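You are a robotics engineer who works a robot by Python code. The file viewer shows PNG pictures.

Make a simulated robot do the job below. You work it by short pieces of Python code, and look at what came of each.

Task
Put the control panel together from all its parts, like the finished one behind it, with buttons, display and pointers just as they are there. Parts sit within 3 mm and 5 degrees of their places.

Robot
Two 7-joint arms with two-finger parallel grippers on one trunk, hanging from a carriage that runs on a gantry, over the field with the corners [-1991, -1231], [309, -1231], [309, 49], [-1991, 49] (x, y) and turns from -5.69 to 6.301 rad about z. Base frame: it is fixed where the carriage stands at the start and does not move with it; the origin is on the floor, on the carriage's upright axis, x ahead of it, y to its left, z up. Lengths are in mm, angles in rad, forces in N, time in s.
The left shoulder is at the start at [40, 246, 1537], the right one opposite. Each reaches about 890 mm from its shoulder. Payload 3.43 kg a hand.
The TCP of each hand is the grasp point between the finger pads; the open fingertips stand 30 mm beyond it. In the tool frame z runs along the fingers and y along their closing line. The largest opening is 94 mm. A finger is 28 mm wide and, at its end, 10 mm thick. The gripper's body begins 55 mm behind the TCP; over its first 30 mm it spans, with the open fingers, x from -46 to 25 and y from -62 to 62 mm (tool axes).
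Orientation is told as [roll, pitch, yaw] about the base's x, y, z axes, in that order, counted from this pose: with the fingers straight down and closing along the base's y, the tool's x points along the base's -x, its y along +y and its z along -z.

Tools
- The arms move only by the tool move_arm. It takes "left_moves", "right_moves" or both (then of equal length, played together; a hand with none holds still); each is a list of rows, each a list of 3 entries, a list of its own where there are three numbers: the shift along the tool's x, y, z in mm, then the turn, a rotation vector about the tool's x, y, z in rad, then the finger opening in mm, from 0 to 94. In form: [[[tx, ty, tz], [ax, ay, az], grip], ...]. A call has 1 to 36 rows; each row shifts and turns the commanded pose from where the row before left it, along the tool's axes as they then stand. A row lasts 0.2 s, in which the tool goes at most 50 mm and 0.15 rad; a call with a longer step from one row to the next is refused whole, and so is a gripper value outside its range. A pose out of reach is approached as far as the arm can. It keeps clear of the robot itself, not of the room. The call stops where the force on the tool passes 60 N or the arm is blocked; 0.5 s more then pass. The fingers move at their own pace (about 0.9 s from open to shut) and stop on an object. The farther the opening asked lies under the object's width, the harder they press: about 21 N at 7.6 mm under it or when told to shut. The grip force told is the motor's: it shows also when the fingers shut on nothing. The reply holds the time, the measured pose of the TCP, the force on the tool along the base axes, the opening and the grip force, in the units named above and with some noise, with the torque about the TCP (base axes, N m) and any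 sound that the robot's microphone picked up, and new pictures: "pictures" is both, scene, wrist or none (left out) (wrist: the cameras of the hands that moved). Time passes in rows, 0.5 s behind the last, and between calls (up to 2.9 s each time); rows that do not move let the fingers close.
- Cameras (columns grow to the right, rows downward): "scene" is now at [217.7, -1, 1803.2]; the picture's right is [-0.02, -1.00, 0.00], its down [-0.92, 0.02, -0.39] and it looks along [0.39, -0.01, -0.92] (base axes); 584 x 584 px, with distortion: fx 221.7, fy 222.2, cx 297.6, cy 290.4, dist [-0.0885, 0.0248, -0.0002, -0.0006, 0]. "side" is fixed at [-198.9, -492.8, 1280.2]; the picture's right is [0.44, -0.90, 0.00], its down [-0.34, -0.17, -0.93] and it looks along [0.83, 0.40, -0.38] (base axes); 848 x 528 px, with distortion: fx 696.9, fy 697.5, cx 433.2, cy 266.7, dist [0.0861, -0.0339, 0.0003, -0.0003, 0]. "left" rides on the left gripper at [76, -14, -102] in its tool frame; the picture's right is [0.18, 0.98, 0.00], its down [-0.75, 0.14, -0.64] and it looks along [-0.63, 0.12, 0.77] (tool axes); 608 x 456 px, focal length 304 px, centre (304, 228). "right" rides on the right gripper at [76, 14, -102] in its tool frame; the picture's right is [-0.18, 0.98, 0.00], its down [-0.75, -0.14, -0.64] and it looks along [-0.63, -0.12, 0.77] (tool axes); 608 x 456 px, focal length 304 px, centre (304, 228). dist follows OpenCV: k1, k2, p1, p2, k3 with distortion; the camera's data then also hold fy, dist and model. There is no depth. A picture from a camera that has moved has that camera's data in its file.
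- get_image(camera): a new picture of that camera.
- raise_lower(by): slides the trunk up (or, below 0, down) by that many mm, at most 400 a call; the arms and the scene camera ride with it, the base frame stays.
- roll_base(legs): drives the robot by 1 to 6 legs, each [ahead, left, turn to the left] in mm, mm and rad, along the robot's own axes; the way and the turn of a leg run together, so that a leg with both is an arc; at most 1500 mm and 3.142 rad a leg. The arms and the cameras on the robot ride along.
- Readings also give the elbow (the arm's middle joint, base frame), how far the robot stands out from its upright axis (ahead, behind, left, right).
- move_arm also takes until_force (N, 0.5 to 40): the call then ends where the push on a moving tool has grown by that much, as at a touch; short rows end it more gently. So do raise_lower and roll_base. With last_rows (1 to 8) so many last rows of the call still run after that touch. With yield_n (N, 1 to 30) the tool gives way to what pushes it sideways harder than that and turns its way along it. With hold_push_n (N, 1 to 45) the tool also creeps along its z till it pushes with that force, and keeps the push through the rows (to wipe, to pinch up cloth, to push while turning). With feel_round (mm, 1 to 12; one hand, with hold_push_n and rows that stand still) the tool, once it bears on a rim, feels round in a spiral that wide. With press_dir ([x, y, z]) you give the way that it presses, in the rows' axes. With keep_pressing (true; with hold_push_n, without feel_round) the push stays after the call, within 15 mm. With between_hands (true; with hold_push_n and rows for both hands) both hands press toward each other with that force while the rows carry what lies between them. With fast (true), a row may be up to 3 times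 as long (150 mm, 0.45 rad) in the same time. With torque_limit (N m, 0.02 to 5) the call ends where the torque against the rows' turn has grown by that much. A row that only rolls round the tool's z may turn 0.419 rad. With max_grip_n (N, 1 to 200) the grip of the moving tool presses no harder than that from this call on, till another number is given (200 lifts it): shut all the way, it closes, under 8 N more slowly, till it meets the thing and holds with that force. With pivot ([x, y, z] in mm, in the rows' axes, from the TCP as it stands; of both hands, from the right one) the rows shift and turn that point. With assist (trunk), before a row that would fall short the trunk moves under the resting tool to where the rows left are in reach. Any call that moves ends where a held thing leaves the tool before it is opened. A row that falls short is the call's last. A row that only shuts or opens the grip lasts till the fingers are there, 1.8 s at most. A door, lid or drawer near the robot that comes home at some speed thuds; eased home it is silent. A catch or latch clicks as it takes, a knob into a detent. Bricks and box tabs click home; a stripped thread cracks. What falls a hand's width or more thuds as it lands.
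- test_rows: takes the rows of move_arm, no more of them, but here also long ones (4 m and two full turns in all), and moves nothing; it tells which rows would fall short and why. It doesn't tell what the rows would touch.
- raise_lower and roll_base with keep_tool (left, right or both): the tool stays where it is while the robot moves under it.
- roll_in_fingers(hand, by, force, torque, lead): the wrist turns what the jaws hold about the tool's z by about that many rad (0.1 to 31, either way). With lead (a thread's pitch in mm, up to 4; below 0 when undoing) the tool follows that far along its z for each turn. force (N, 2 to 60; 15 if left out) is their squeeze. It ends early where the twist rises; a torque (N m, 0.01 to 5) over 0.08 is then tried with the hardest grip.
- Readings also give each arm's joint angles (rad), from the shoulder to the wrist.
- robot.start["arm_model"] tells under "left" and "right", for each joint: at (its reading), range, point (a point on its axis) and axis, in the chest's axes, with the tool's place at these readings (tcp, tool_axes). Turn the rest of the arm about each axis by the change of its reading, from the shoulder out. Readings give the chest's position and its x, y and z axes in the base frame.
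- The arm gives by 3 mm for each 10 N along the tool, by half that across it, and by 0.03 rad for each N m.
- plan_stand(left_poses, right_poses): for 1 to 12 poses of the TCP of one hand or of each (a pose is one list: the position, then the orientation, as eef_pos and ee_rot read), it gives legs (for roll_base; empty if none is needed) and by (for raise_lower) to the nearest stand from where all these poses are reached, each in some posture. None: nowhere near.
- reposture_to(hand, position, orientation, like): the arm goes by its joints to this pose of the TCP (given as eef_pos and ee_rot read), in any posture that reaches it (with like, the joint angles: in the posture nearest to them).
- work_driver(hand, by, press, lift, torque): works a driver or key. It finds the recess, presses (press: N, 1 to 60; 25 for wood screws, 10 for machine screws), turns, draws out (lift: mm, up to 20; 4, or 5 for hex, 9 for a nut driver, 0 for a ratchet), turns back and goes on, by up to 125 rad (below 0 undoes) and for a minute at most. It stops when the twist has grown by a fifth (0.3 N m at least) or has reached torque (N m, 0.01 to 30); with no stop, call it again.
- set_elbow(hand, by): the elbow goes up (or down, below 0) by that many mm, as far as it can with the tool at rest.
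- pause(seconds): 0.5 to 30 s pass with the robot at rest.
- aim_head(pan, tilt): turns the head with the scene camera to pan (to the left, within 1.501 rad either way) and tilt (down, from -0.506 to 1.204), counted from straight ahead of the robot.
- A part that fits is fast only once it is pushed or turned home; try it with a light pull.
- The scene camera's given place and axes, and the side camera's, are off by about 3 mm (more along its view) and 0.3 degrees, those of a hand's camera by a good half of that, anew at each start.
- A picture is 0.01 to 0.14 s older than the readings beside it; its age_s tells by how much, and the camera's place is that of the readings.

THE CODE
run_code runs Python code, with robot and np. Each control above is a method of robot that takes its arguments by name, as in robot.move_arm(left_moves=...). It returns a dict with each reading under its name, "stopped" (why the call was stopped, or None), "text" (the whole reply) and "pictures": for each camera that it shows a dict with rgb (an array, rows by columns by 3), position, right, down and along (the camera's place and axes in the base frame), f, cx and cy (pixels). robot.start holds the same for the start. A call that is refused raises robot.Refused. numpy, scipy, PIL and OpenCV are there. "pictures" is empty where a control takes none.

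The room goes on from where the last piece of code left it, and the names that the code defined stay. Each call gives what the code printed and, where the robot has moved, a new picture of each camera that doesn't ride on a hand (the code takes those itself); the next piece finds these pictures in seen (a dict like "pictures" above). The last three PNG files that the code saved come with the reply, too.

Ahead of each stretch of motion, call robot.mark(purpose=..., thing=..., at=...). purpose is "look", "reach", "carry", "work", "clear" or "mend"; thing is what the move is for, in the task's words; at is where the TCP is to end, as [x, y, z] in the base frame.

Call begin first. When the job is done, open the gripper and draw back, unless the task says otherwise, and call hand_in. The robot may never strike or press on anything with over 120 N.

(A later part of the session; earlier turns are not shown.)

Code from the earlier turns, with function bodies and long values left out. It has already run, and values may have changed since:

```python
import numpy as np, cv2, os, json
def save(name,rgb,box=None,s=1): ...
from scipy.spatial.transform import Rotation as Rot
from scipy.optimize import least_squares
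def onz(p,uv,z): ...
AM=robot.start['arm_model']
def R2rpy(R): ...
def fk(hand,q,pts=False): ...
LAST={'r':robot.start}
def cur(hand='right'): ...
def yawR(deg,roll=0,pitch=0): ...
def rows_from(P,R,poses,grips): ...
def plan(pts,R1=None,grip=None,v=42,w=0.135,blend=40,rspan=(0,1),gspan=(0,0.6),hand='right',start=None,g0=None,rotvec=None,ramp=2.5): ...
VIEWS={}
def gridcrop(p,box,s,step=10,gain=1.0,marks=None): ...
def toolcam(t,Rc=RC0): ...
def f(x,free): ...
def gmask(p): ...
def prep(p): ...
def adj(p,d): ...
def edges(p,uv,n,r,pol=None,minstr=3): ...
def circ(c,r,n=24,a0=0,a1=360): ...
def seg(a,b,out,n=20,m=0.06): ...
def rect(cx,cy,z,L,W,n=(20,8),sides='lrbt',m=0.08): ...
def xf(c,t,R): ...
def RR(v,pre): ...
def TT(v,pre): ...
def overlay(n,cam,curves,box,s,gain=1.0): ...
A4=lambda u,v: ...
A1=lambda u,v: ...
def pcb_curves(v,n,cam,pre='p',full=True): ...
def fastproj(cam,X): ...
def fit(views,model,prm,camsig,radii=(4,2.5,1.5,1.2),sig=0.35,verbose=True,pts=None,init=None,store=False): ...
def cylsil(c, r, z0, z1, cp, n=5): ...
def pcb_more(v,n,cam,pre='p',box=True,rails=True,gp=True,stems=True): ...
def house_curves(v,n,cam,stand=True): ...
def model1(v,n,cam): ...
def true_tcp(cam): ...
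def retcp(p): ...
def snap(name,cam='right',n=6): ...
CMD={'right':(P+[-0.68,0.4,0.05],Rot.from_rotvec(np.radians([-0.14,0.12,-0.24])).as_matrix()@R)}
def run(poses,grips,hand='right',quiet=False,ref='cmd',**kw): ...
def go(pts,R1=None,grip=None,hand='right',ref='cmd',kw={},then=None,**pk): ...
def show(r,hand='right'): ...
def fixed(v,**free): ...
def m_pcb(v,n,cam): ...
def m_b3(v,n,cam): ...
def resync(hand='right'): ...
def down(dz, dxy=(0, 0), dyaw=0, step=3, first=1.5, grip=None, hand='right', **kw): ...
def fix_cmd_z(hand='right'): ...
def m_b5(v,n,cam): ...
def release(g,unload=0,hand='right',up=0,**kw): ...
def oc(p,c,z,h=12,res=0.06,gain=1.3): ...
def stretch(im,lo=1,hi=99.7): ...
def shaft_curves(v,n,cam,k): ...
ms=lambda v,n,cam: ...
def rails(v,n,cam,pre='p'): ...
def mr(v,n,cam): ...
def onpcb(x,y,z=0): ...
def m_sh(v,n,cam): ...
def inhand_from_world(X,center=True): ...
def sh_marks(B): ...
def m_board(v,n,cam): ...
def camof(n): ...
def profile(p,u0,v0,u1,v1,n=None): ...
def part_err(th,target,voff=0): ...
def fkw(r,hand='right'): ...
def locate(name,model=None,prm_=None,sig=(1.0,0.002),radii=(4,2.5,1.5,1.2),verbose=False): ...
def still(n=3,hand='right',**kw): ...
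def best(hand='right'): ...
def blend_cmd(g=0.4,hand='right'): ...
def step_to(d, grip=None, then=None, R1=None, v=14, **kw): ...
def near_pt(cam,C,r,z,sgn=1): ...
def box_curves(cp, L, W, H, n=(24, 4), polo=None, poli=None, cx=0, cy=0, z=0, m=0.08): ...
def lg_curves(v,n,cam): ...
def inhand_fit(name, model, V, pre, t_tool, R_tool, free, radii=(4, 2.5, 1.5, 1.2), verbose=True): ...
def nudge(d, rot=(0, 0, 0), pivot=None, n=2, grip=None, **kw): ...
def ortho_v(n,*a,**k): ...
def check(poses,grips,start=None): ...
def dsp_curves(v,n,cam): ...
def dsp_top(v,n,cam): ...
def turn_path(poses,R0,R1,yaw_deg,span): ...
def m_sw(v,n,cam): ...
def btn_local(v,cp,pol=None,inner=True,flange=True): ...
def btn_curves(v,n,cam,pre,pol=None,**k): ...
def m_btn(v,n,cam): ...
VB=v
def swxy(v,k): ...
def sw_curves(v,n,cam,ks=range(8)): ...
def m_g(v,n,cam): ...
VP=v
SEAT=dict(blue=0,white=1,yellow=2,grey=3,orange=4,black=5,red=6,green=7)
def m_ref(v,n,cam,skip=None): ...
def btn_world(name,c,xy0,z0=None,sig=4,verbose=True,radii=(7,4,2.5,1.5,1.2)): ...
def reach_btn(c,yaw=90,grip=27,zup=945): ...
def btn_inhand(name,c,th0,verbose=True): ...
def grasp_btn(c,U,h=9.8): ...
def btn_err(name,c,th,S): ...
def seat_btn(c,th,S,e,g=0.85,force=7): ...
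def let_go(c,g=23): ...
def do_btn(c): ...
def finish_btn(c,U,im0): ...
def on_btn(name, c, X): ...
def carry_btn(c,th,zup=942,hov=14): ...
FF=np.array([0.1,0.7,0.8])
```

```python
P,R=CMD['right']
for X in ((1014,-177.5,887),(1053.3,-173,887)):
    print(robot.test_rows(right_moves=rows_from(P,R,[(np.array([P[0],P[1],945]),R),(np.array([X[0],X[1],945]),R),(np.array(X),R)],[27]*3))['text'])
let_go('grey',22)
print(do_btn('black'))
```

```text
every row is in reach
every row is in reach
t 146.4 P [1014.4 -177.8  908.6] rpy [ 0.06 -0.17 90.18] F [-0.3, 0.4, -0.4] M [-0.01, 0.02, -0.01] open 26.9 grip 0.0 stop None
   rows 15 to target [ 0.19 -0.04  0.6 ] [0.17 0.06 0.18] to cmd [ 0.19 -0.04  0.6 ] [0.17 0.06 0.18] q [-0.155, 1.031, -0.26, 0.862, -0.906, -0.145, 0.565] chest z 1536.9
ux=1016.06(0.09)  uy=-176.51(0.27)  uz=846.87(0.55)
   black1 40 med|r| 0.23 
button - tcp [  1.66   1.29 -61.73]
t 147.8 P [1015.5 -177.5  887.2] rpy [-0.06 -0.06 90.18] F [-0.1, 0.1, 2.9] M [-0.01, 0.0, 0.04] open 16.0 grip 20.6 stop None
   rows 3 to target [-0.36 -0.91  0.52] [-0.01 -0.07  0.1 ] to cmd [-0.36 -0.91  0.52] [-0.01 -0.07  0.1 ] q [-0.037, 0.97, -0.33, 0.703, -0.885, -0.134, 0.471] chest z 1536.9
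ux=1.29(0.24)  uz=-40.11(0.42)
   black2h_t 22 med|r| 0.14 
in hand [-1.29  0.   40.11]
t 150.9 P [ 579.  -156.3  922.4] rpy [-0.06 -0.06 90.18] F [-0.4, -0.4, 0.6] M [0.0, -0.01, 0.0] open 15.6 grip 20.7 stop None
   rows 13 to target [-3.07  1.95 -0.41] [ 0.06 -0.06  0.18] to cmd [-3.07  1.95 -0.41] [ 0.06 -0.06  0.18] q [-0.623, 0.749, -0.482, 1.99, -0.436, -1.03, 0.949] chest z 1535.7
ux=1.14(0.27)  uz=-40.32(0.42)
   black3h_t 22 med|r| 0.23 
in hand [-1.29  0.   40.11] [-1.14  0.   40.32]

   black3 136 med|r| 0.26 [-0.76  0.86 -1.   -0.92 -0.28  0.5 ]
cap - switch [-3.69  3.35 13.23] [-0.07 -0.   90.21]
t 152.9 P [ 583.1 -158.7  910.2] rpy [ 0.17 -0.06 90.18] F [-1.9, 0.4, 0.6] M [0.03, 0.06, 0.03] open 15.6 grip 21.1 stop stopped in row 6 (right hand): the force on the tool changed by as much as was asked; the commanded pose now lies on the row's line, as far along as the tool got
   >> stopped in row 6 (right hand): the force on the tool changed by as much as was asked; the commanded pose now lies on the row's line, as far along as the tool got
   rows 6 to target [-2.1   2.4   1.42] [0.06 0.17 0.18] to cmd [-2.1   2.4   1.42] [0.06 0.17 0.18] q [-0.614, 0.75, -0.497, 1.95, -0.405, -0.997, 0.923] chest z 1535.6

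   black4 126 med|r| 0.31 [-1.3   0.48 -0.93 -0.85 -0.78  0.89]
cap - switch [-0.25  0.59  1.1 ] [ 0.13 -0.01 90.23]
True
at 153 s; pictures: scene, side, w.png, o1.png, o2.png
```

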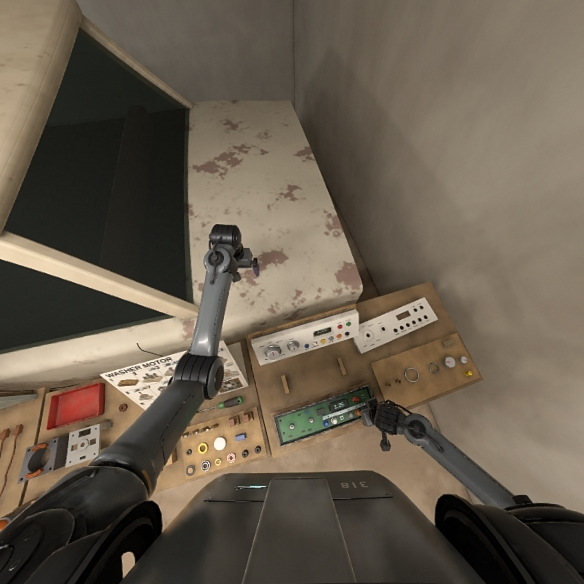

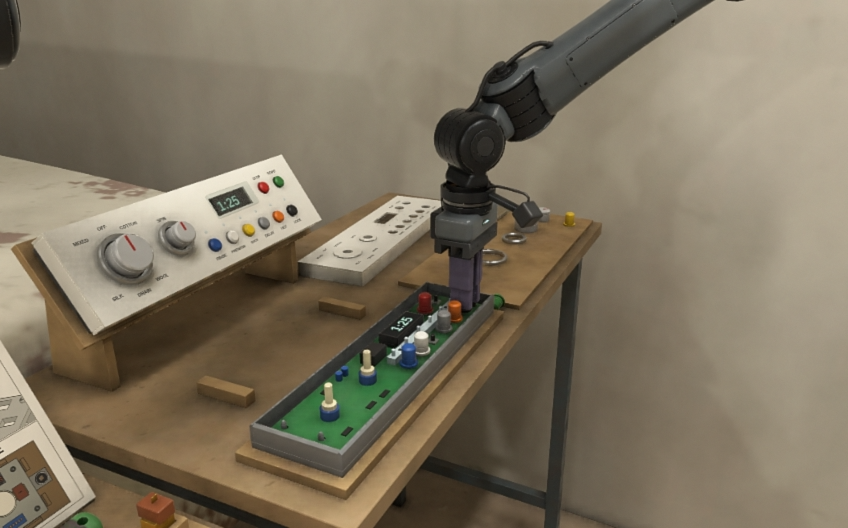

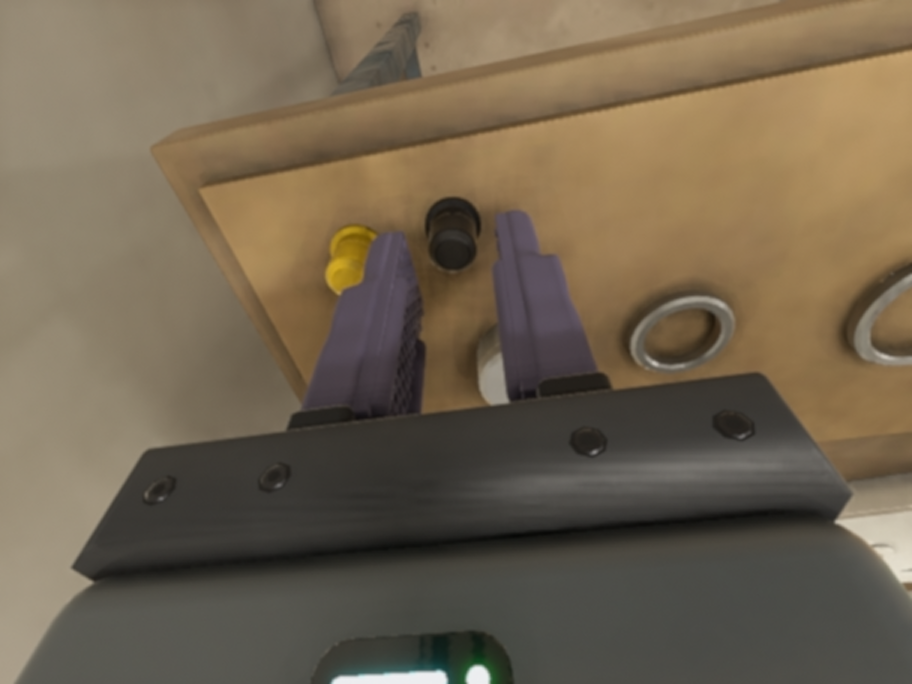

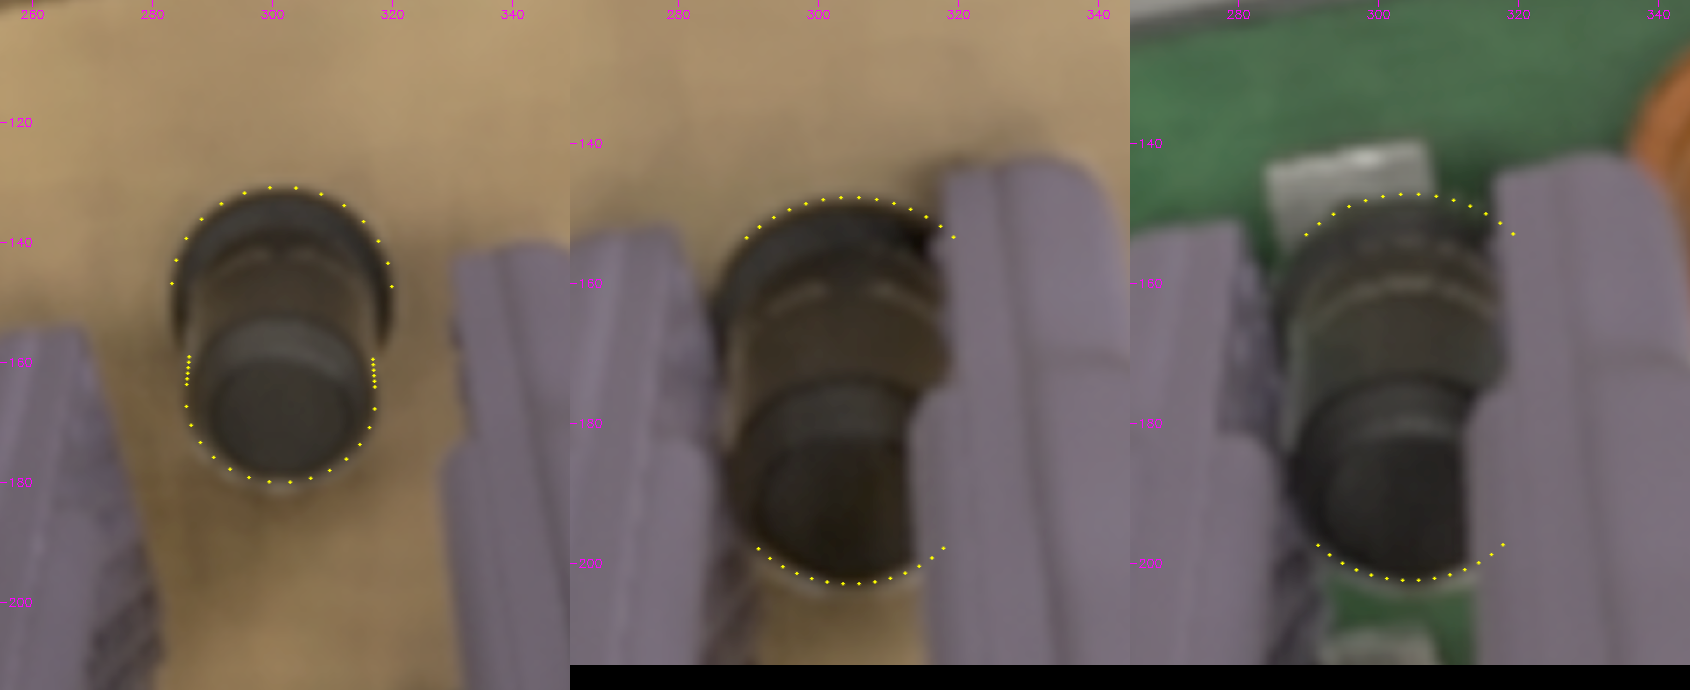

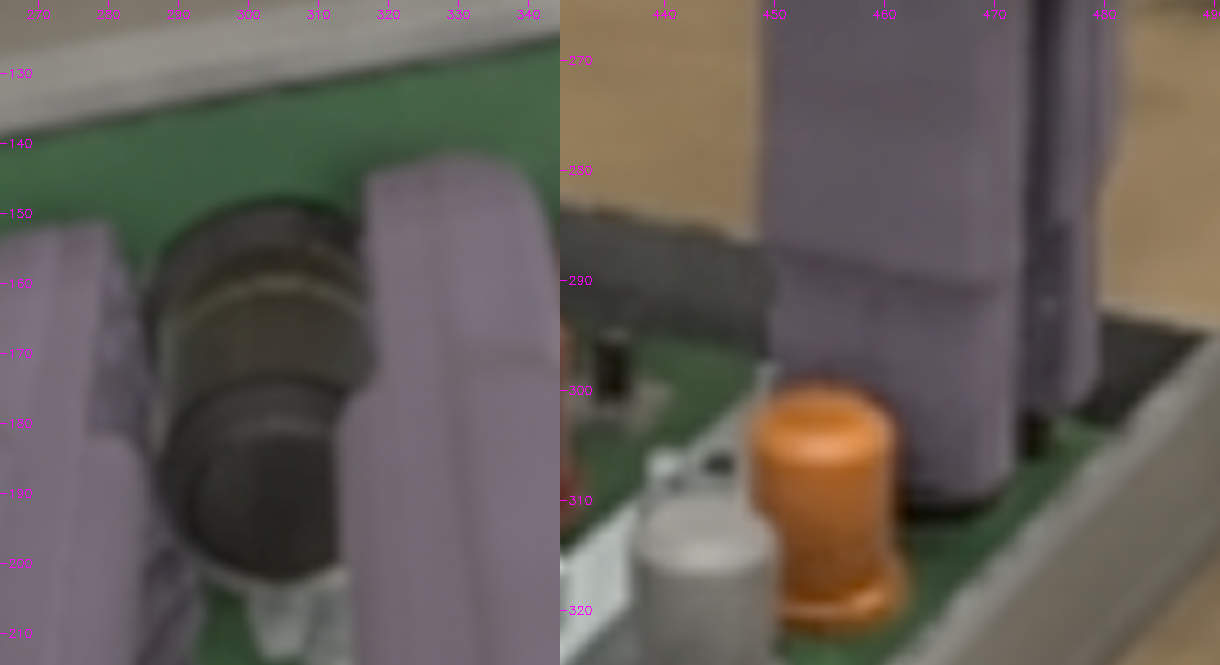

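```python
def carry_btn(c,th,zup=944,hov=17):
    S=onpcb(*swxy(VP,SEAT[c]),0); Rt=yawR(90); T=S+[0,0,hov]-Rt@th; blend_cmd(0.3); P,R=CMD['right']
    robot.mark(purpose='carry',thing=c+' button',at=(T-[0,0,hov-2.7]).round(1).tolist())
    T=T+FF
    r=go([(P[0],P[1],zup),(T[0],T[1],zup+5),T],Rt,v=46,blend=18,rspan=(0.1,0.9),ramp=4)
    return S
FF=np.array([0.5,0.0,0.5])
let_go('black',22)
print(do_btn('yellow'))
```

```text
t 156.8 P [1053.4 -172.4  909.8] rpy [-0.17 -0.17 90.24] F [0.3, -0.1, 0.0] M [-0.02, 0.0, -0.01] open 27.1 grip 0.1 stop None
   rows 14 to target [0.12 1.07 1.8 ] [ 0.17 -0.17  0.24] to cmd [0.12 1.07 1.8 ] [ 0.17 -0.17  0.24] q [0.169, 0.972, -0.41, 0.466, -0.953, -0.094, 0.335] chest z 1535.7
ux=1053.41(0.08)  uy=-172.88(0.27)  uz=847.64(0.52)
   yellow1 40 med|r| 0.20 
button - tcp [  0.01  -0.48 -62.16]
t 158.4 P [1053.3 -172.9  887. ] rpy [ 0.    0.11 90.07] F [-0.2, 0.3, -0.2] M [0.0, 0.0, 0.0] open 15.7 grip 21.2 stop None
   rows 3 to target [-0.08  0.26  0.64] [-0.21  0.07 -0.04] to cmd [-0.08  0.26  0.64] [-0.21  0.07 -0.04] q [0.426, 0.899, -1.15, 0.244, -0.787, 0.337, 0.628] chest z 1535.5
ux=-1.16(0.25)  uz=-39.39(0.43)
   yellow2h_t 23 med|r| 0.16 
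in hand [ 1.16  0.   39.39]
t 162.4 P [ 486.7 -156.8  925.2] rpy [ 0.    0.11 90.07] F [0.4, -0.2, 0.1] M [0.0, 0.01, 0.0] open 15.8 grip 21.3 stop None
   rows 18 to target [ 0.49 -0.24  0.41] [-0.11 -0.    0.07] to cmd [ 0.49 -0.24  0.41] [-0.11 -0.    0.07] q [-0.384, 0.735, -0.951, 1.991, -0.145, -1.178, 0.986] chest z 1535.8
ux=-1.05(0.25)  uz=-39.72(0.43)
   yellow3h_t 22 med|r| 0.22 
in hand [ 1.16  0.   39.39] [ 1.05  0.   39.72]

   yellow3 145 med|r| 0.27 [-1.16  0.77 -0.39 -0.48 -0.18  0.68]
cap - switch [-0.19  0.45 17.33] [-0.01  0.14 90.11]
t 164.6 P [ 484.9 -157.3  911.3] rpy [ 0.    0.   90.07] F [-1.0, -0.4, 0.6] M [-0.02, 0.02, 0.02] open 15.8 grip 20.8 stop stopped in row 8 (right hand): the force on the tool changed by as much as was asked; the commanded pose now lies on the row's line, as far along as the tool got
   >> stopped in row 8 (right hand): the force on the tool changed by as much as was asked; the commanded pose now lies on the row's line, as far along as the tool got
   rows 8 to target [-1.48 -0.35  4.64] [ 0.   -0.    0.07] to cmd [-1.48 -0.35  4.64] [ 0.   -0.    0.07] q [-0.367, 0.719, -0.972, 1.941, -0.124, -1.148, 0.972] chest z 1535.8

   yellow4 132 med|r| 0.30 [ 0.39  0.86 -1.12 -0.9  -0.97 -0.14]
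cap - switch [-0.27  0.06  2.67] [-0.06  0.05 90.06]
True
at 165 s; pictures: scene, side, w.png, o1.png, o2.png
```

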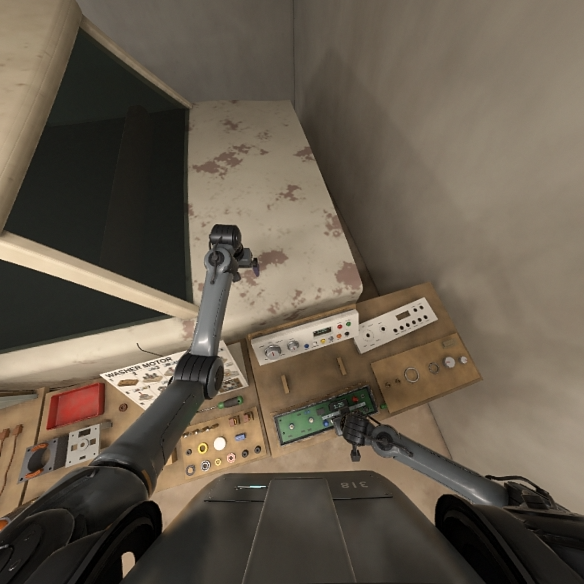

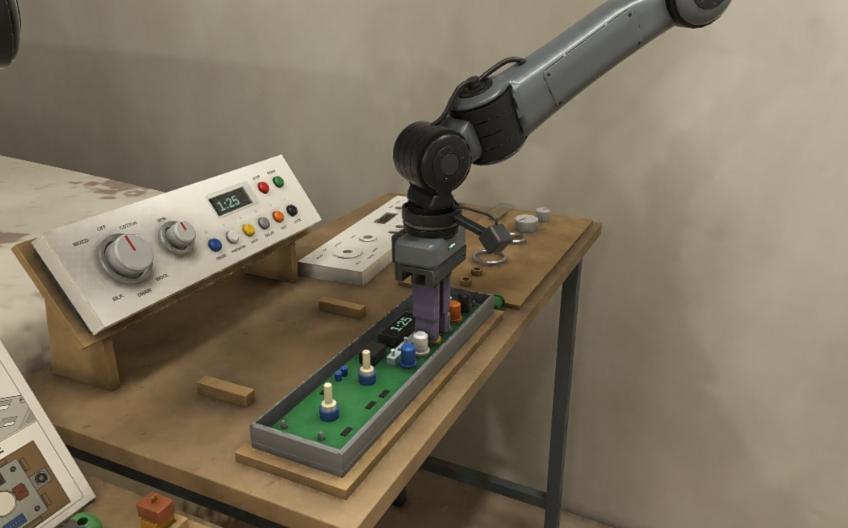

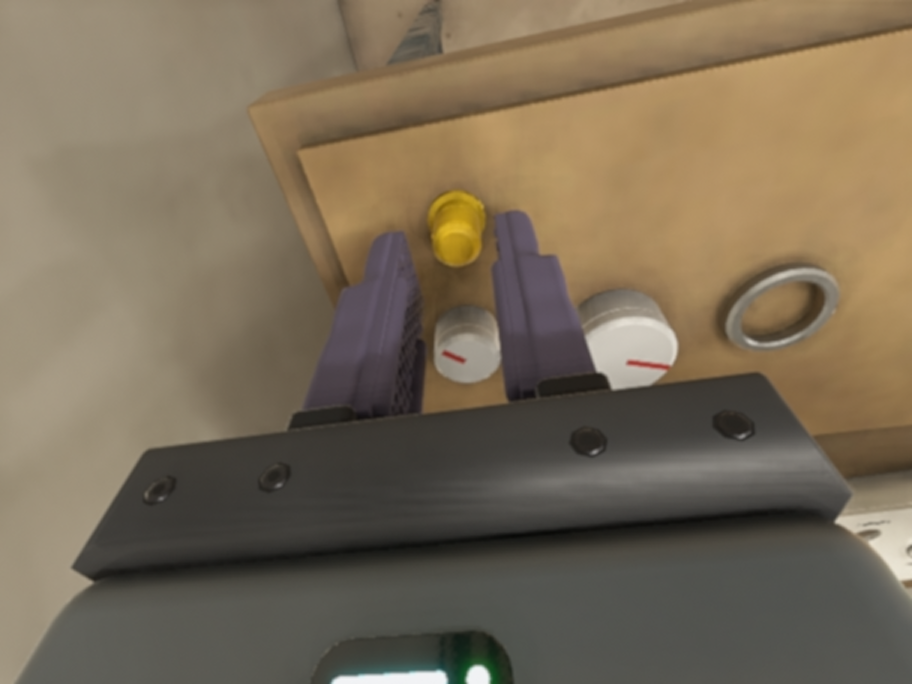

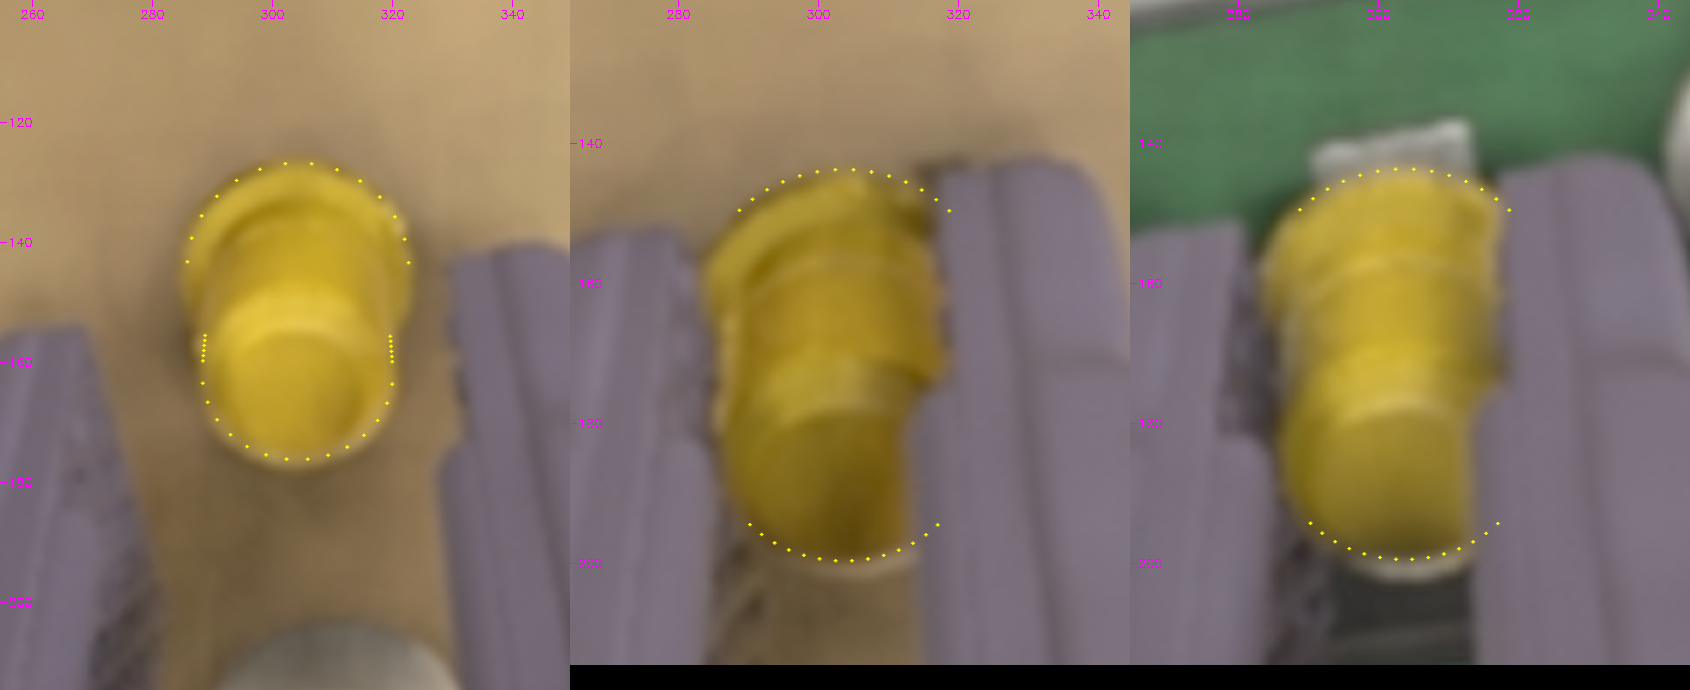

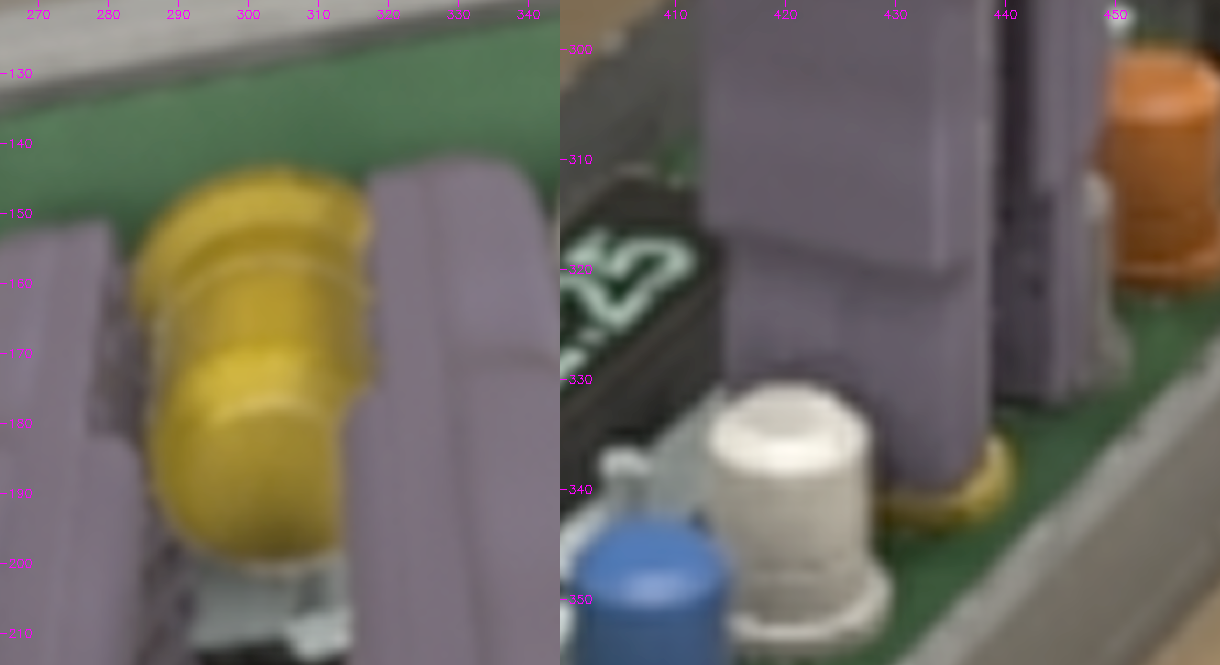

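```python
def lying(v,n,cam):
    # button frame: z from flange to dome
    t=TT(v,'u'); ax=Rot.from_euler('zy',[0,v['utilt']],degrees=True); 
    R=Rot.from_euler('z',v['uaz'],degrees=True).as_matrix()@Rot.from_euler('y',-90-v['utilt'],degrees=True).as_matrix()
    cp=R.T@(cam['position']-t); a=np.degrees(np.arctan2(cp[1],cp[0])); pol=(1,-0.6,0.3)
    o=[(cylsil((0,0),v['br'],8,v['bz']-1,cp,8),pol)]
    if cp[2]>0: o+=[(circ((0,0,0.3),v['bf'],14,a-70,a+70),pol)]
    else: o+=[(circ((0,0,0.2),v['bf'],14,a-85,a+85),None),(circ((0,0,v['bz']),v['br'],10,a-60,a+60),pol)]
    return [(xf(c,t,R),p_) for c,p_ in o]
vw=['white1','orange1','a1','a3','right0']
v,cams,ds=fit(vw,lying,fixed(dict(VB,ux=668,uy=-178,uz=852,uaz=0,utilt=6),ux=3,uy=3,uz=1.5,uaz=8,utilt=2),{'white1':(0.7,0.002),'orange1':(0.7,0.002)},radii=(6,4,2.5,1.5,1.2)); VG=v
ims=[overlay(n,cams[n],lying(v,n,cams[n]),b,8) for n,b in(('white1',(385,0,485,70)),('a1',(50,45,120,115)),('right0',(385,75,455,145)))]
save('o1.png',np.hstack(ims))
w1=cams['white1']
for nm,uv,z in (('tray edge',(395,80),847.55),('tray edge',(394,200),847.55),('plate corner top',(451.5,208),850),('plate top',(482,5),850),('plate foot',(446,200),841.6),('housing corner',(496,217),880.4)):
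    print(nm,onz(w1,uv,z))
print(onz(camof('a1'),(90,45.5),850),onz(camof('right0'),(393.5,93),850),onz(camof('right0'),(382.3,126.7),847.55),onz(camof('orange1'),(598,24),847.55),onz(camof('orange1'),(400,17),841.6))
save('o2.png',gridcrop(VIEWS['white1'],(380,0,520,230),5))
print(LAST['r']['right_elbow'],LAST['r']['right_joint angles'])
```

```text
ux=670.33(0.31)  uy=-175.31(0.18)  uz=851.31(0.41)  uaz=-1.25(0.73)  utilt=6.13(1.34)
   white1 20 med|r| 0.36 [ 0.1  -0.45 -0.04 -0.59 -0.07  0.19]
   orange1 16 med|r| 0.20 [-0.46 -0.18  0.18 -0.12  0.76  0.42]
   a1 30 med|r| 0.16 
   a3 16 med|r| 0.50 
   right0 30 med|r| 0.56 
tray edge [ 673.44 -151.55  847.55]
tray edge [673.35 -79.09 847.55]
plate corner top [637.38 -67.89 850.  ]
plate top [ 638.22 -175.51  850.  ]
plate foot [637.95 -68.44 841.6 ]
housing corner [627.25 -82.58 880.4 ]
[ 638.07 -195.8   850.  ] [ 638.55 -194.5   850.  ] [ 672.46 -205.8   847.55] [ 674.32 -206.71  847.55] [ 761.04 -225.35  841.6 ]
[727.2, -361.4, 1274.2] [-0.367, 0.719, -0.972, 1.941, -0.124, -1.148, 0.972]
at 165 s; pictures: o1.png, o2.png
```

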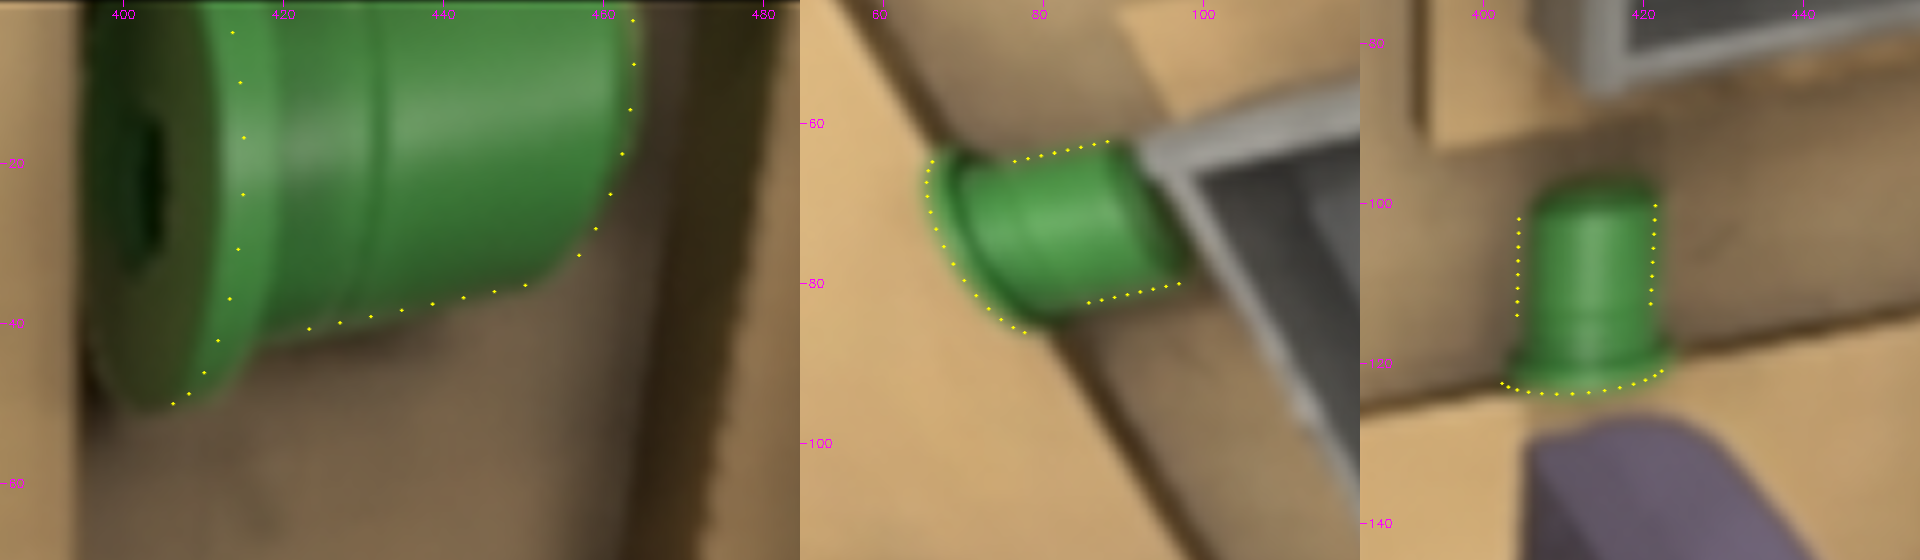

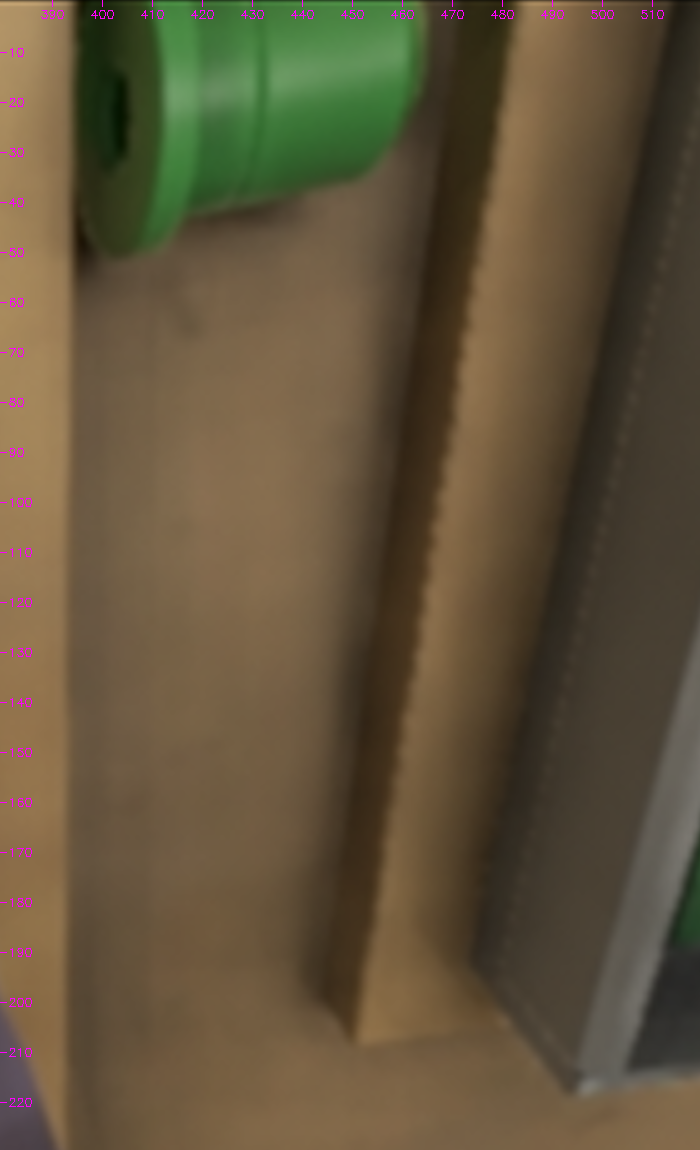

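```python
Ry=lambda d:Rot.from_euler('y',d,degrees=True).as_matrix()
Rz=lambda d:Rot.from_euler('z',d,degrees=True).as_matrix()
Rx=lambda d:Rot.from_euler('x',d,degrees=True).as_matrix()
def green_poses(var,a=9,xb=740,az=90,lean=6,yb=-189):
    Rp=Ry(-a)@yawR(0 if var=='A' else 180); tip=np.array([653.6,-175.3,845.7]); Pp=tip-30*Rp[:,2]
    B=np.array([671,-175.3,851.5]); thb=Rp.T@(B-Pp)
    Q=Rz(az-180)@Ry(96-lean); Rf=Q@Rp
    Bf=np.array([xb,yb,847.55+10.5*np.sin(np.radians(lean))]); Pf=Bf-Rf@thb
    return Pp,Rp,Pf,Rf
def stand_now(z=None):
    r=LAST['r']; c=r['chest position']; A=np.array(r['chest axes']); return (c[0],c[1],np.arctan2(A[0][1],A[0][0]),z or c[2])
def dik(q,P0,R0,P1,R1,st,n=25,rv=None):
    # follow a straight path with least joint motion, like the controller
    x,y,h,z=st; Rc=Rz(np.degrees(h)); lo,hi=np.array(AM['right']['range']).T
    rv=Rot.from_matrix(R1@R0.T).as_rotvec() if rv is None else rv; worst=9;E=0
    for f in np.linspace(0,1,n)[1:]:
        Pc=Rc.T@(P0+f*(P1-P0)-[x,y,z]); Tc=Rc.T@Rot.from_rotvec(rv*f).as_matrix()@R0; q0=q.copy()
        def g(q):
            p,t=fk('right',q); return np.r_[p-Pc,200*Rot.from_matrix(t.T@Tc).as_rotvec(),0.5*(q-q0)]
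        s=least_squares(g,np.clip(q,lo+0.111,hi-0.111),bounds=(lo+0.11,hi-0.11),max_nfev=8); q=s.x; E=max(E,np.linalg.norm(s.fun[:6]))
    p,t,o=fk('right',q,True)
    return q,E,Rc@o[3]+[x,y,z]
qn=np.array(LAST['r']['right_joint angles']); Pn,Rn=CMD['right']
for z in (1536,1440):
  st=stand_now(z)
  for var in 'AB':
    Pp,Rp,_,_=green_poses(var); q1,E,el=dik(qn,Pn,Rn,Pp,Rp,st,10); print(z,var,'pick',round(E,1),q1,el.round())
    for xb,az in ((720,90),(800,70),(720,115),(880,60)):
        _,_,Pf,Rf=green_poses(var,xb=xb,az=az)
        q2,E,el=dik(q1,Pp+[0,0,40],Rp,Pf,Rf,st,14); print('    ',xb,az,round(np.degrees(Rot.from_matrix(Rf@Rp.T).magnitude())),round(E,1),q2,el.round())
```

```text
1536 A pick 0.0 [-0.77  0.46 -0.21  1.81 -0.02 -0.98  1.79] [ 640. -453. 1295.]
     720 90 120 0.0 [-0.3   0.42 -0.17  0.26 -0.84  1.53  2.65] [ 663. -327. 1229.]
     800 70 132 0.0 [-0.34  0.36  0.31  0.3  -0.85  1.34  2.72] [ 655. -338. 1230.]
     720 115 107 7.2 [-0.14  0.52 -0.72  0.15 -0.55  1.7   2.89] [ 691. -288. 1231.]
     880 60 139 1.9 [-0.23  0.41  0.43  0.16 -0.71  1.31  2.89] [ 683. -310. 1233.]
1536 B pick 0.0 [ 0.07  1.04 -1.42  1.81 -0.22 -0.92 -0.19] [ 823. -287. 1339.]
     720 90 120 0.0 [-0.49  0.34 -0.27  0.56  0.58  1.37  0.75] [ 620. -378. 1238.]
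     800 70 132 0.0 [-0.41  0.26 -0.07  0.45  0.74  1.26  0.97] [ 607. -351. 1223.]
     720 115 107 0.2 [-0.25  0.51 -0.62  0.28  0.    1.64  0.25] [ 683. -319. 1235.]
     880 60 139 0.0 [-0.31  0.3   0.09  0.36  0.59  1.22  0.92] [ 633. -323. 1219.]
1440 A pick 0.0 [-0.96  0.42 -0.02  2.15 -0.17 -1.16  1.81] [ 622. -493. 1236.]
     720 90 120 0.0 [-0.74  0.18  0.65  1.1  -1.22  0.85  2.59] [ 573. -449. 1181.]
     800 70 132 0.0 [-0.62 -0.01  0.99  1.13 -1.16  0.68  2.74] [ 526. -411. 1153.]
     720 115 107 0.0 [-0.58  0.64  0.05  0.81 -1.35  1.17  2.34] [ 716. -401. 1196.]
     880 60 139 0.0 [-0.48  0.01  1.17  1.07 -1.11  0.57  2.81] [ 545. -378. 1134.]
1440 B pick 0.0 [-0.17  1.21 -1.08  2.15 -0.46 -1.04 -0.08] [ 846. -321. 1296.]
     720 90 120 0.0 [-0.81  0.63 -0.53  1.17  1.02  0.94  0.99] [ 683. -459. 1225.]
     800 70 132 0.0 [-0.77  0.59 -0.5   1.13  1.18  0.67  1.18] [ 672. -452. 1212.]
     720 115 107 0.0 [-0.71  0.81 -0.58  1.09  0.73  1.24  0.84] [ 738. -429. 1236.]
     880 60 139 0.0 [-0.68  0.63 -0.51  1.02  1.23  0.49  1.33] [ 690. -431. 1203.]
at 165 s; pictures: none, as the robot has not moved
```

```python
let_go('yellow',22)
Pp,Rp,Pf,Rf=green_poses('B',xb=730,az=90); H=Pp-28*Rp[:,2]; print(Pp,H)
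blend_cmd(0.5); P,R=CMD['right']
poses,grips=plan([(P[0],P[1],965),H+[0,0,70]],Rp,grip=27,v=42,blend=35,rspan=(0.13,1),gspan=(0.2,1),start=CMD['right'])
if check(poses,grips):
    robot.mark(purpose='reach',thing='green button',at=Pp.round(1).tolist())
    r=run(poses,grips); snap('g0')
    r=robot.raise_lower(by=-70); LAST['r']=r; show(r); print(r['chest position'],r['left_eef_pos'])
    CMD['right']=(CMD['right'][0]+[0,0,-70],CMD['right'][1]); print(best()[0]-CMD['right'][0])
    p=snap('g1'); sd=snap('g1s','side'); save('w.png',p['rgb'],None,2)
```

```text
[ 648.91 -175.3   875.33] [ 644.53 -175.3   902.99]
16 every row is in reach
t 169.0 P [ 645.  -175.9  974.4] rpy [   0.23    8.65 -180.02] F [0.1, -0.2, 0.0] M [0.02, 0.01, -0.02] open 26.8 grip 0.1 stop None
   rows 16 to target [ 0.47 -0.6   1.41] [-0.23  0.35 -0.06] to cmd [ 0.47 -0.6   1.41] [-0.23  0.35 -0.06] q [-0.218, 1.199, -1.019, 2.154, -0.476, -1.054, -0.087] chest z 1535.8
t 170.4 P [ 644.7 -175.   903.7] rpy [  0.17   8.59 179.85] F [0.4, -0.3, 0.1] M [0.02, -0.02, -0.02] open 26.8 grip 0.0 stop None
[306.2, -201.7, 1469.1] [278.5, 423.3, 1035.4]
[1.39 1.26 1.11]
at 170 s; pictures: scene, side, w.png
```

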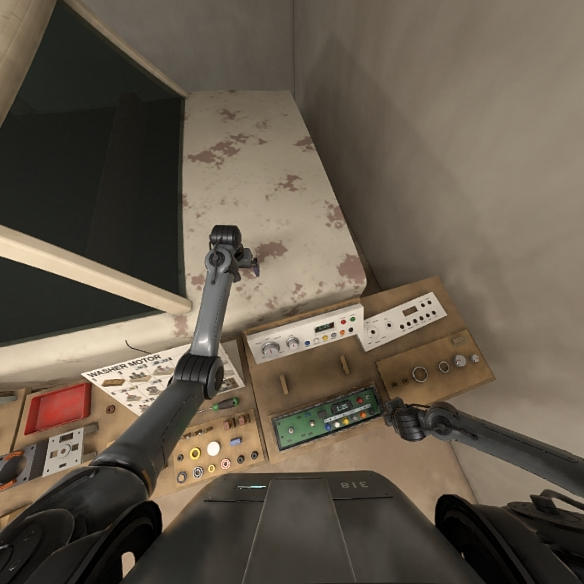

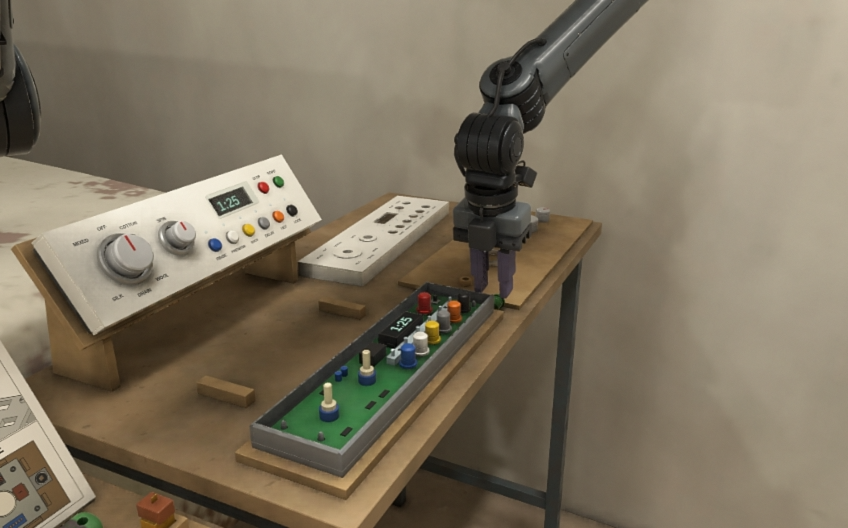

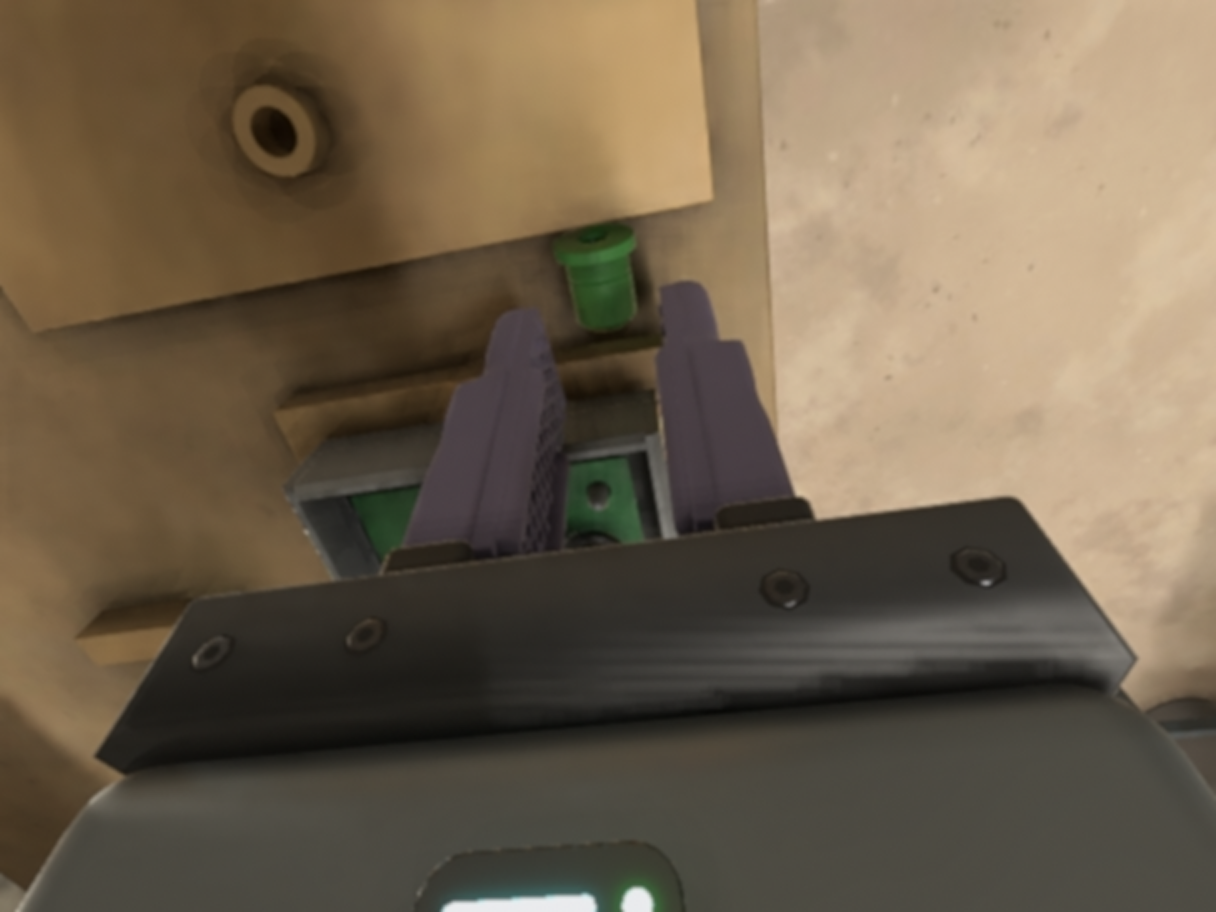

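```python
def lyR(v): return Rz(v['uaz'])@Ry(-90-v['utilt'])
def lying(v,n,cam):
    t=TT(v,'u'); R=lyR(v); cp=R.T@(cam['position']-t); a=np.degrees(np.arctan2(cp[1],cp[0])); pol=(1,-0.6,0.3)
    o=[(cylsil((0,0),v['br'],8,v['bz']-1,cp,8),pol)]
    if cp[2]>0: o+=[(circ((0,0,0.1),v['bf'],14,a-70,a+70),pol)]
    else:
        ax=lambda c:(c[0],np.tile([0,0,1.],(len(c[0]),1)),c[2])
        o+=[(ax(circ((0,0,0.0),v['bf'],14,a-70,a+70)),1),(ax(circ((0,0,v['ft']),v['bf'],14,a-60,a+60)),-1),(circ((0,0,v['bz']),v['br'],10,a-50,a+50),pol),(circ((0,0,0),v['bf'],5,a+70,a+100),pol),(circ((0,0,0),v['bf'],5,a-100,a-70),pol)]
    return [(xf(c,t,R),p_) for c,p_ in o]
def m_gap(v,n,cam):
    o=lying(v,n,cam) if n!='zz' else []
    east=cam['position'][0]>673
    o.append((seg((v['tx'],-160,v['tz']),(v['tx'],-20,v['tz']),(-1,0,0),30),-1))
    o.append((seg((v['tx'],-205,v['tz']),(v['tx'],-190,v['tz']),(-1,0,0),5),-1))
    if east:
        o.append((seg((v['bxe'],-194,v['bzt']),(v['bxe'],-70,v['bzt']),(1,0,0),30),-1))
        o.append((seg((v['bxe'],-194,v['tab']),(v['bxe'],-70,v['tab']),(1,0,0),30),1))
    if n!='orange1':
        t,R=np.array([v['hX'],v['hY'],v['hZ']]),RR(v,'h')
        o.append((xf(rect(0,0,0,v['hL']-2*v['hT'],v['hW']-2*v['hT'],(30,20),m=0.04),t,R),1))
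        o+=sw_curves(v,n,cam,[7]) if n in('g0','g1') else sw_curves(v,n,cam) if n=='white1' else []
    return o
V=dict(VP); V.update({k:VG[k] for k in('ux','uy','uz','uaz','utilt')}); V.update(tx=673,tz=847.55,bxe=638,bzt=851,tab=841.6,ft=2.5)
vw=['g0','g1','white1','a1','orange1']
v,cams,ds=fit(vw,m_gap,fixed(V,ux=2,uy=2,uz=1,uaz=4,utilt=1,ft=1,tx=2,tz=0.4,bxe=2,bzt=2,tab=0.3),{n:(0.8,0.002) for n in vw if n!='a1'},radii=(4,2.5,1.5,1.2),store=True); VG=v
save('o1.png',np.hstack([overlay('g1',cams['g1'],m_gap(v,'g1',cams['g1']),(130,90,370,270),5,1.3),overlay('white1',cams['white1'],m_gap(v,'white1',cams['white1']),(385,0,525,180),5,1.3)]))
Pt_,Rt_=true_tcp(cams['g1']); print(Pt_,np.degrees(R2rpy(Rt_)),cur()[0],best()[0])
```

```text
ux=669.92(0.12)  uy=-175.17(0.12)  uz=851.13(0.18)  uaz=-0.27(0.28)  utilt=4.45(0.53)  tx=673.27(0.10)  tz=847.80(0.15)  bxe=638.42(0.12)  bzt=852.71(0.25)  tab=841.38(0.23)  ft=2.90(0.08)
   g0 149 med|r| 0.17 [-1.22 -0.71 -1.02 -1.18  1.42  0.29]
   g1 100 med|r| 0.13 [-0.44 -0.53  0.7  -0.22  0.75  0.11]
   white1 148 med|r| 0.21 [-0.74 -0.7   0.06 -0.06 -0.05  1.55]
   a1 148 med|r| 0.09 
   orange1 77 med|r| 0.11 [-0.02 -0.23  0.2   1.32  0.86  1.69]
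[ 644.17 -175.56  904.44] [  0.18   8.55 179.86] [ 644.7 -175.   903.7] [ 645.92 -174.04  904.09]
at 170 s; pictures: o1.png
```

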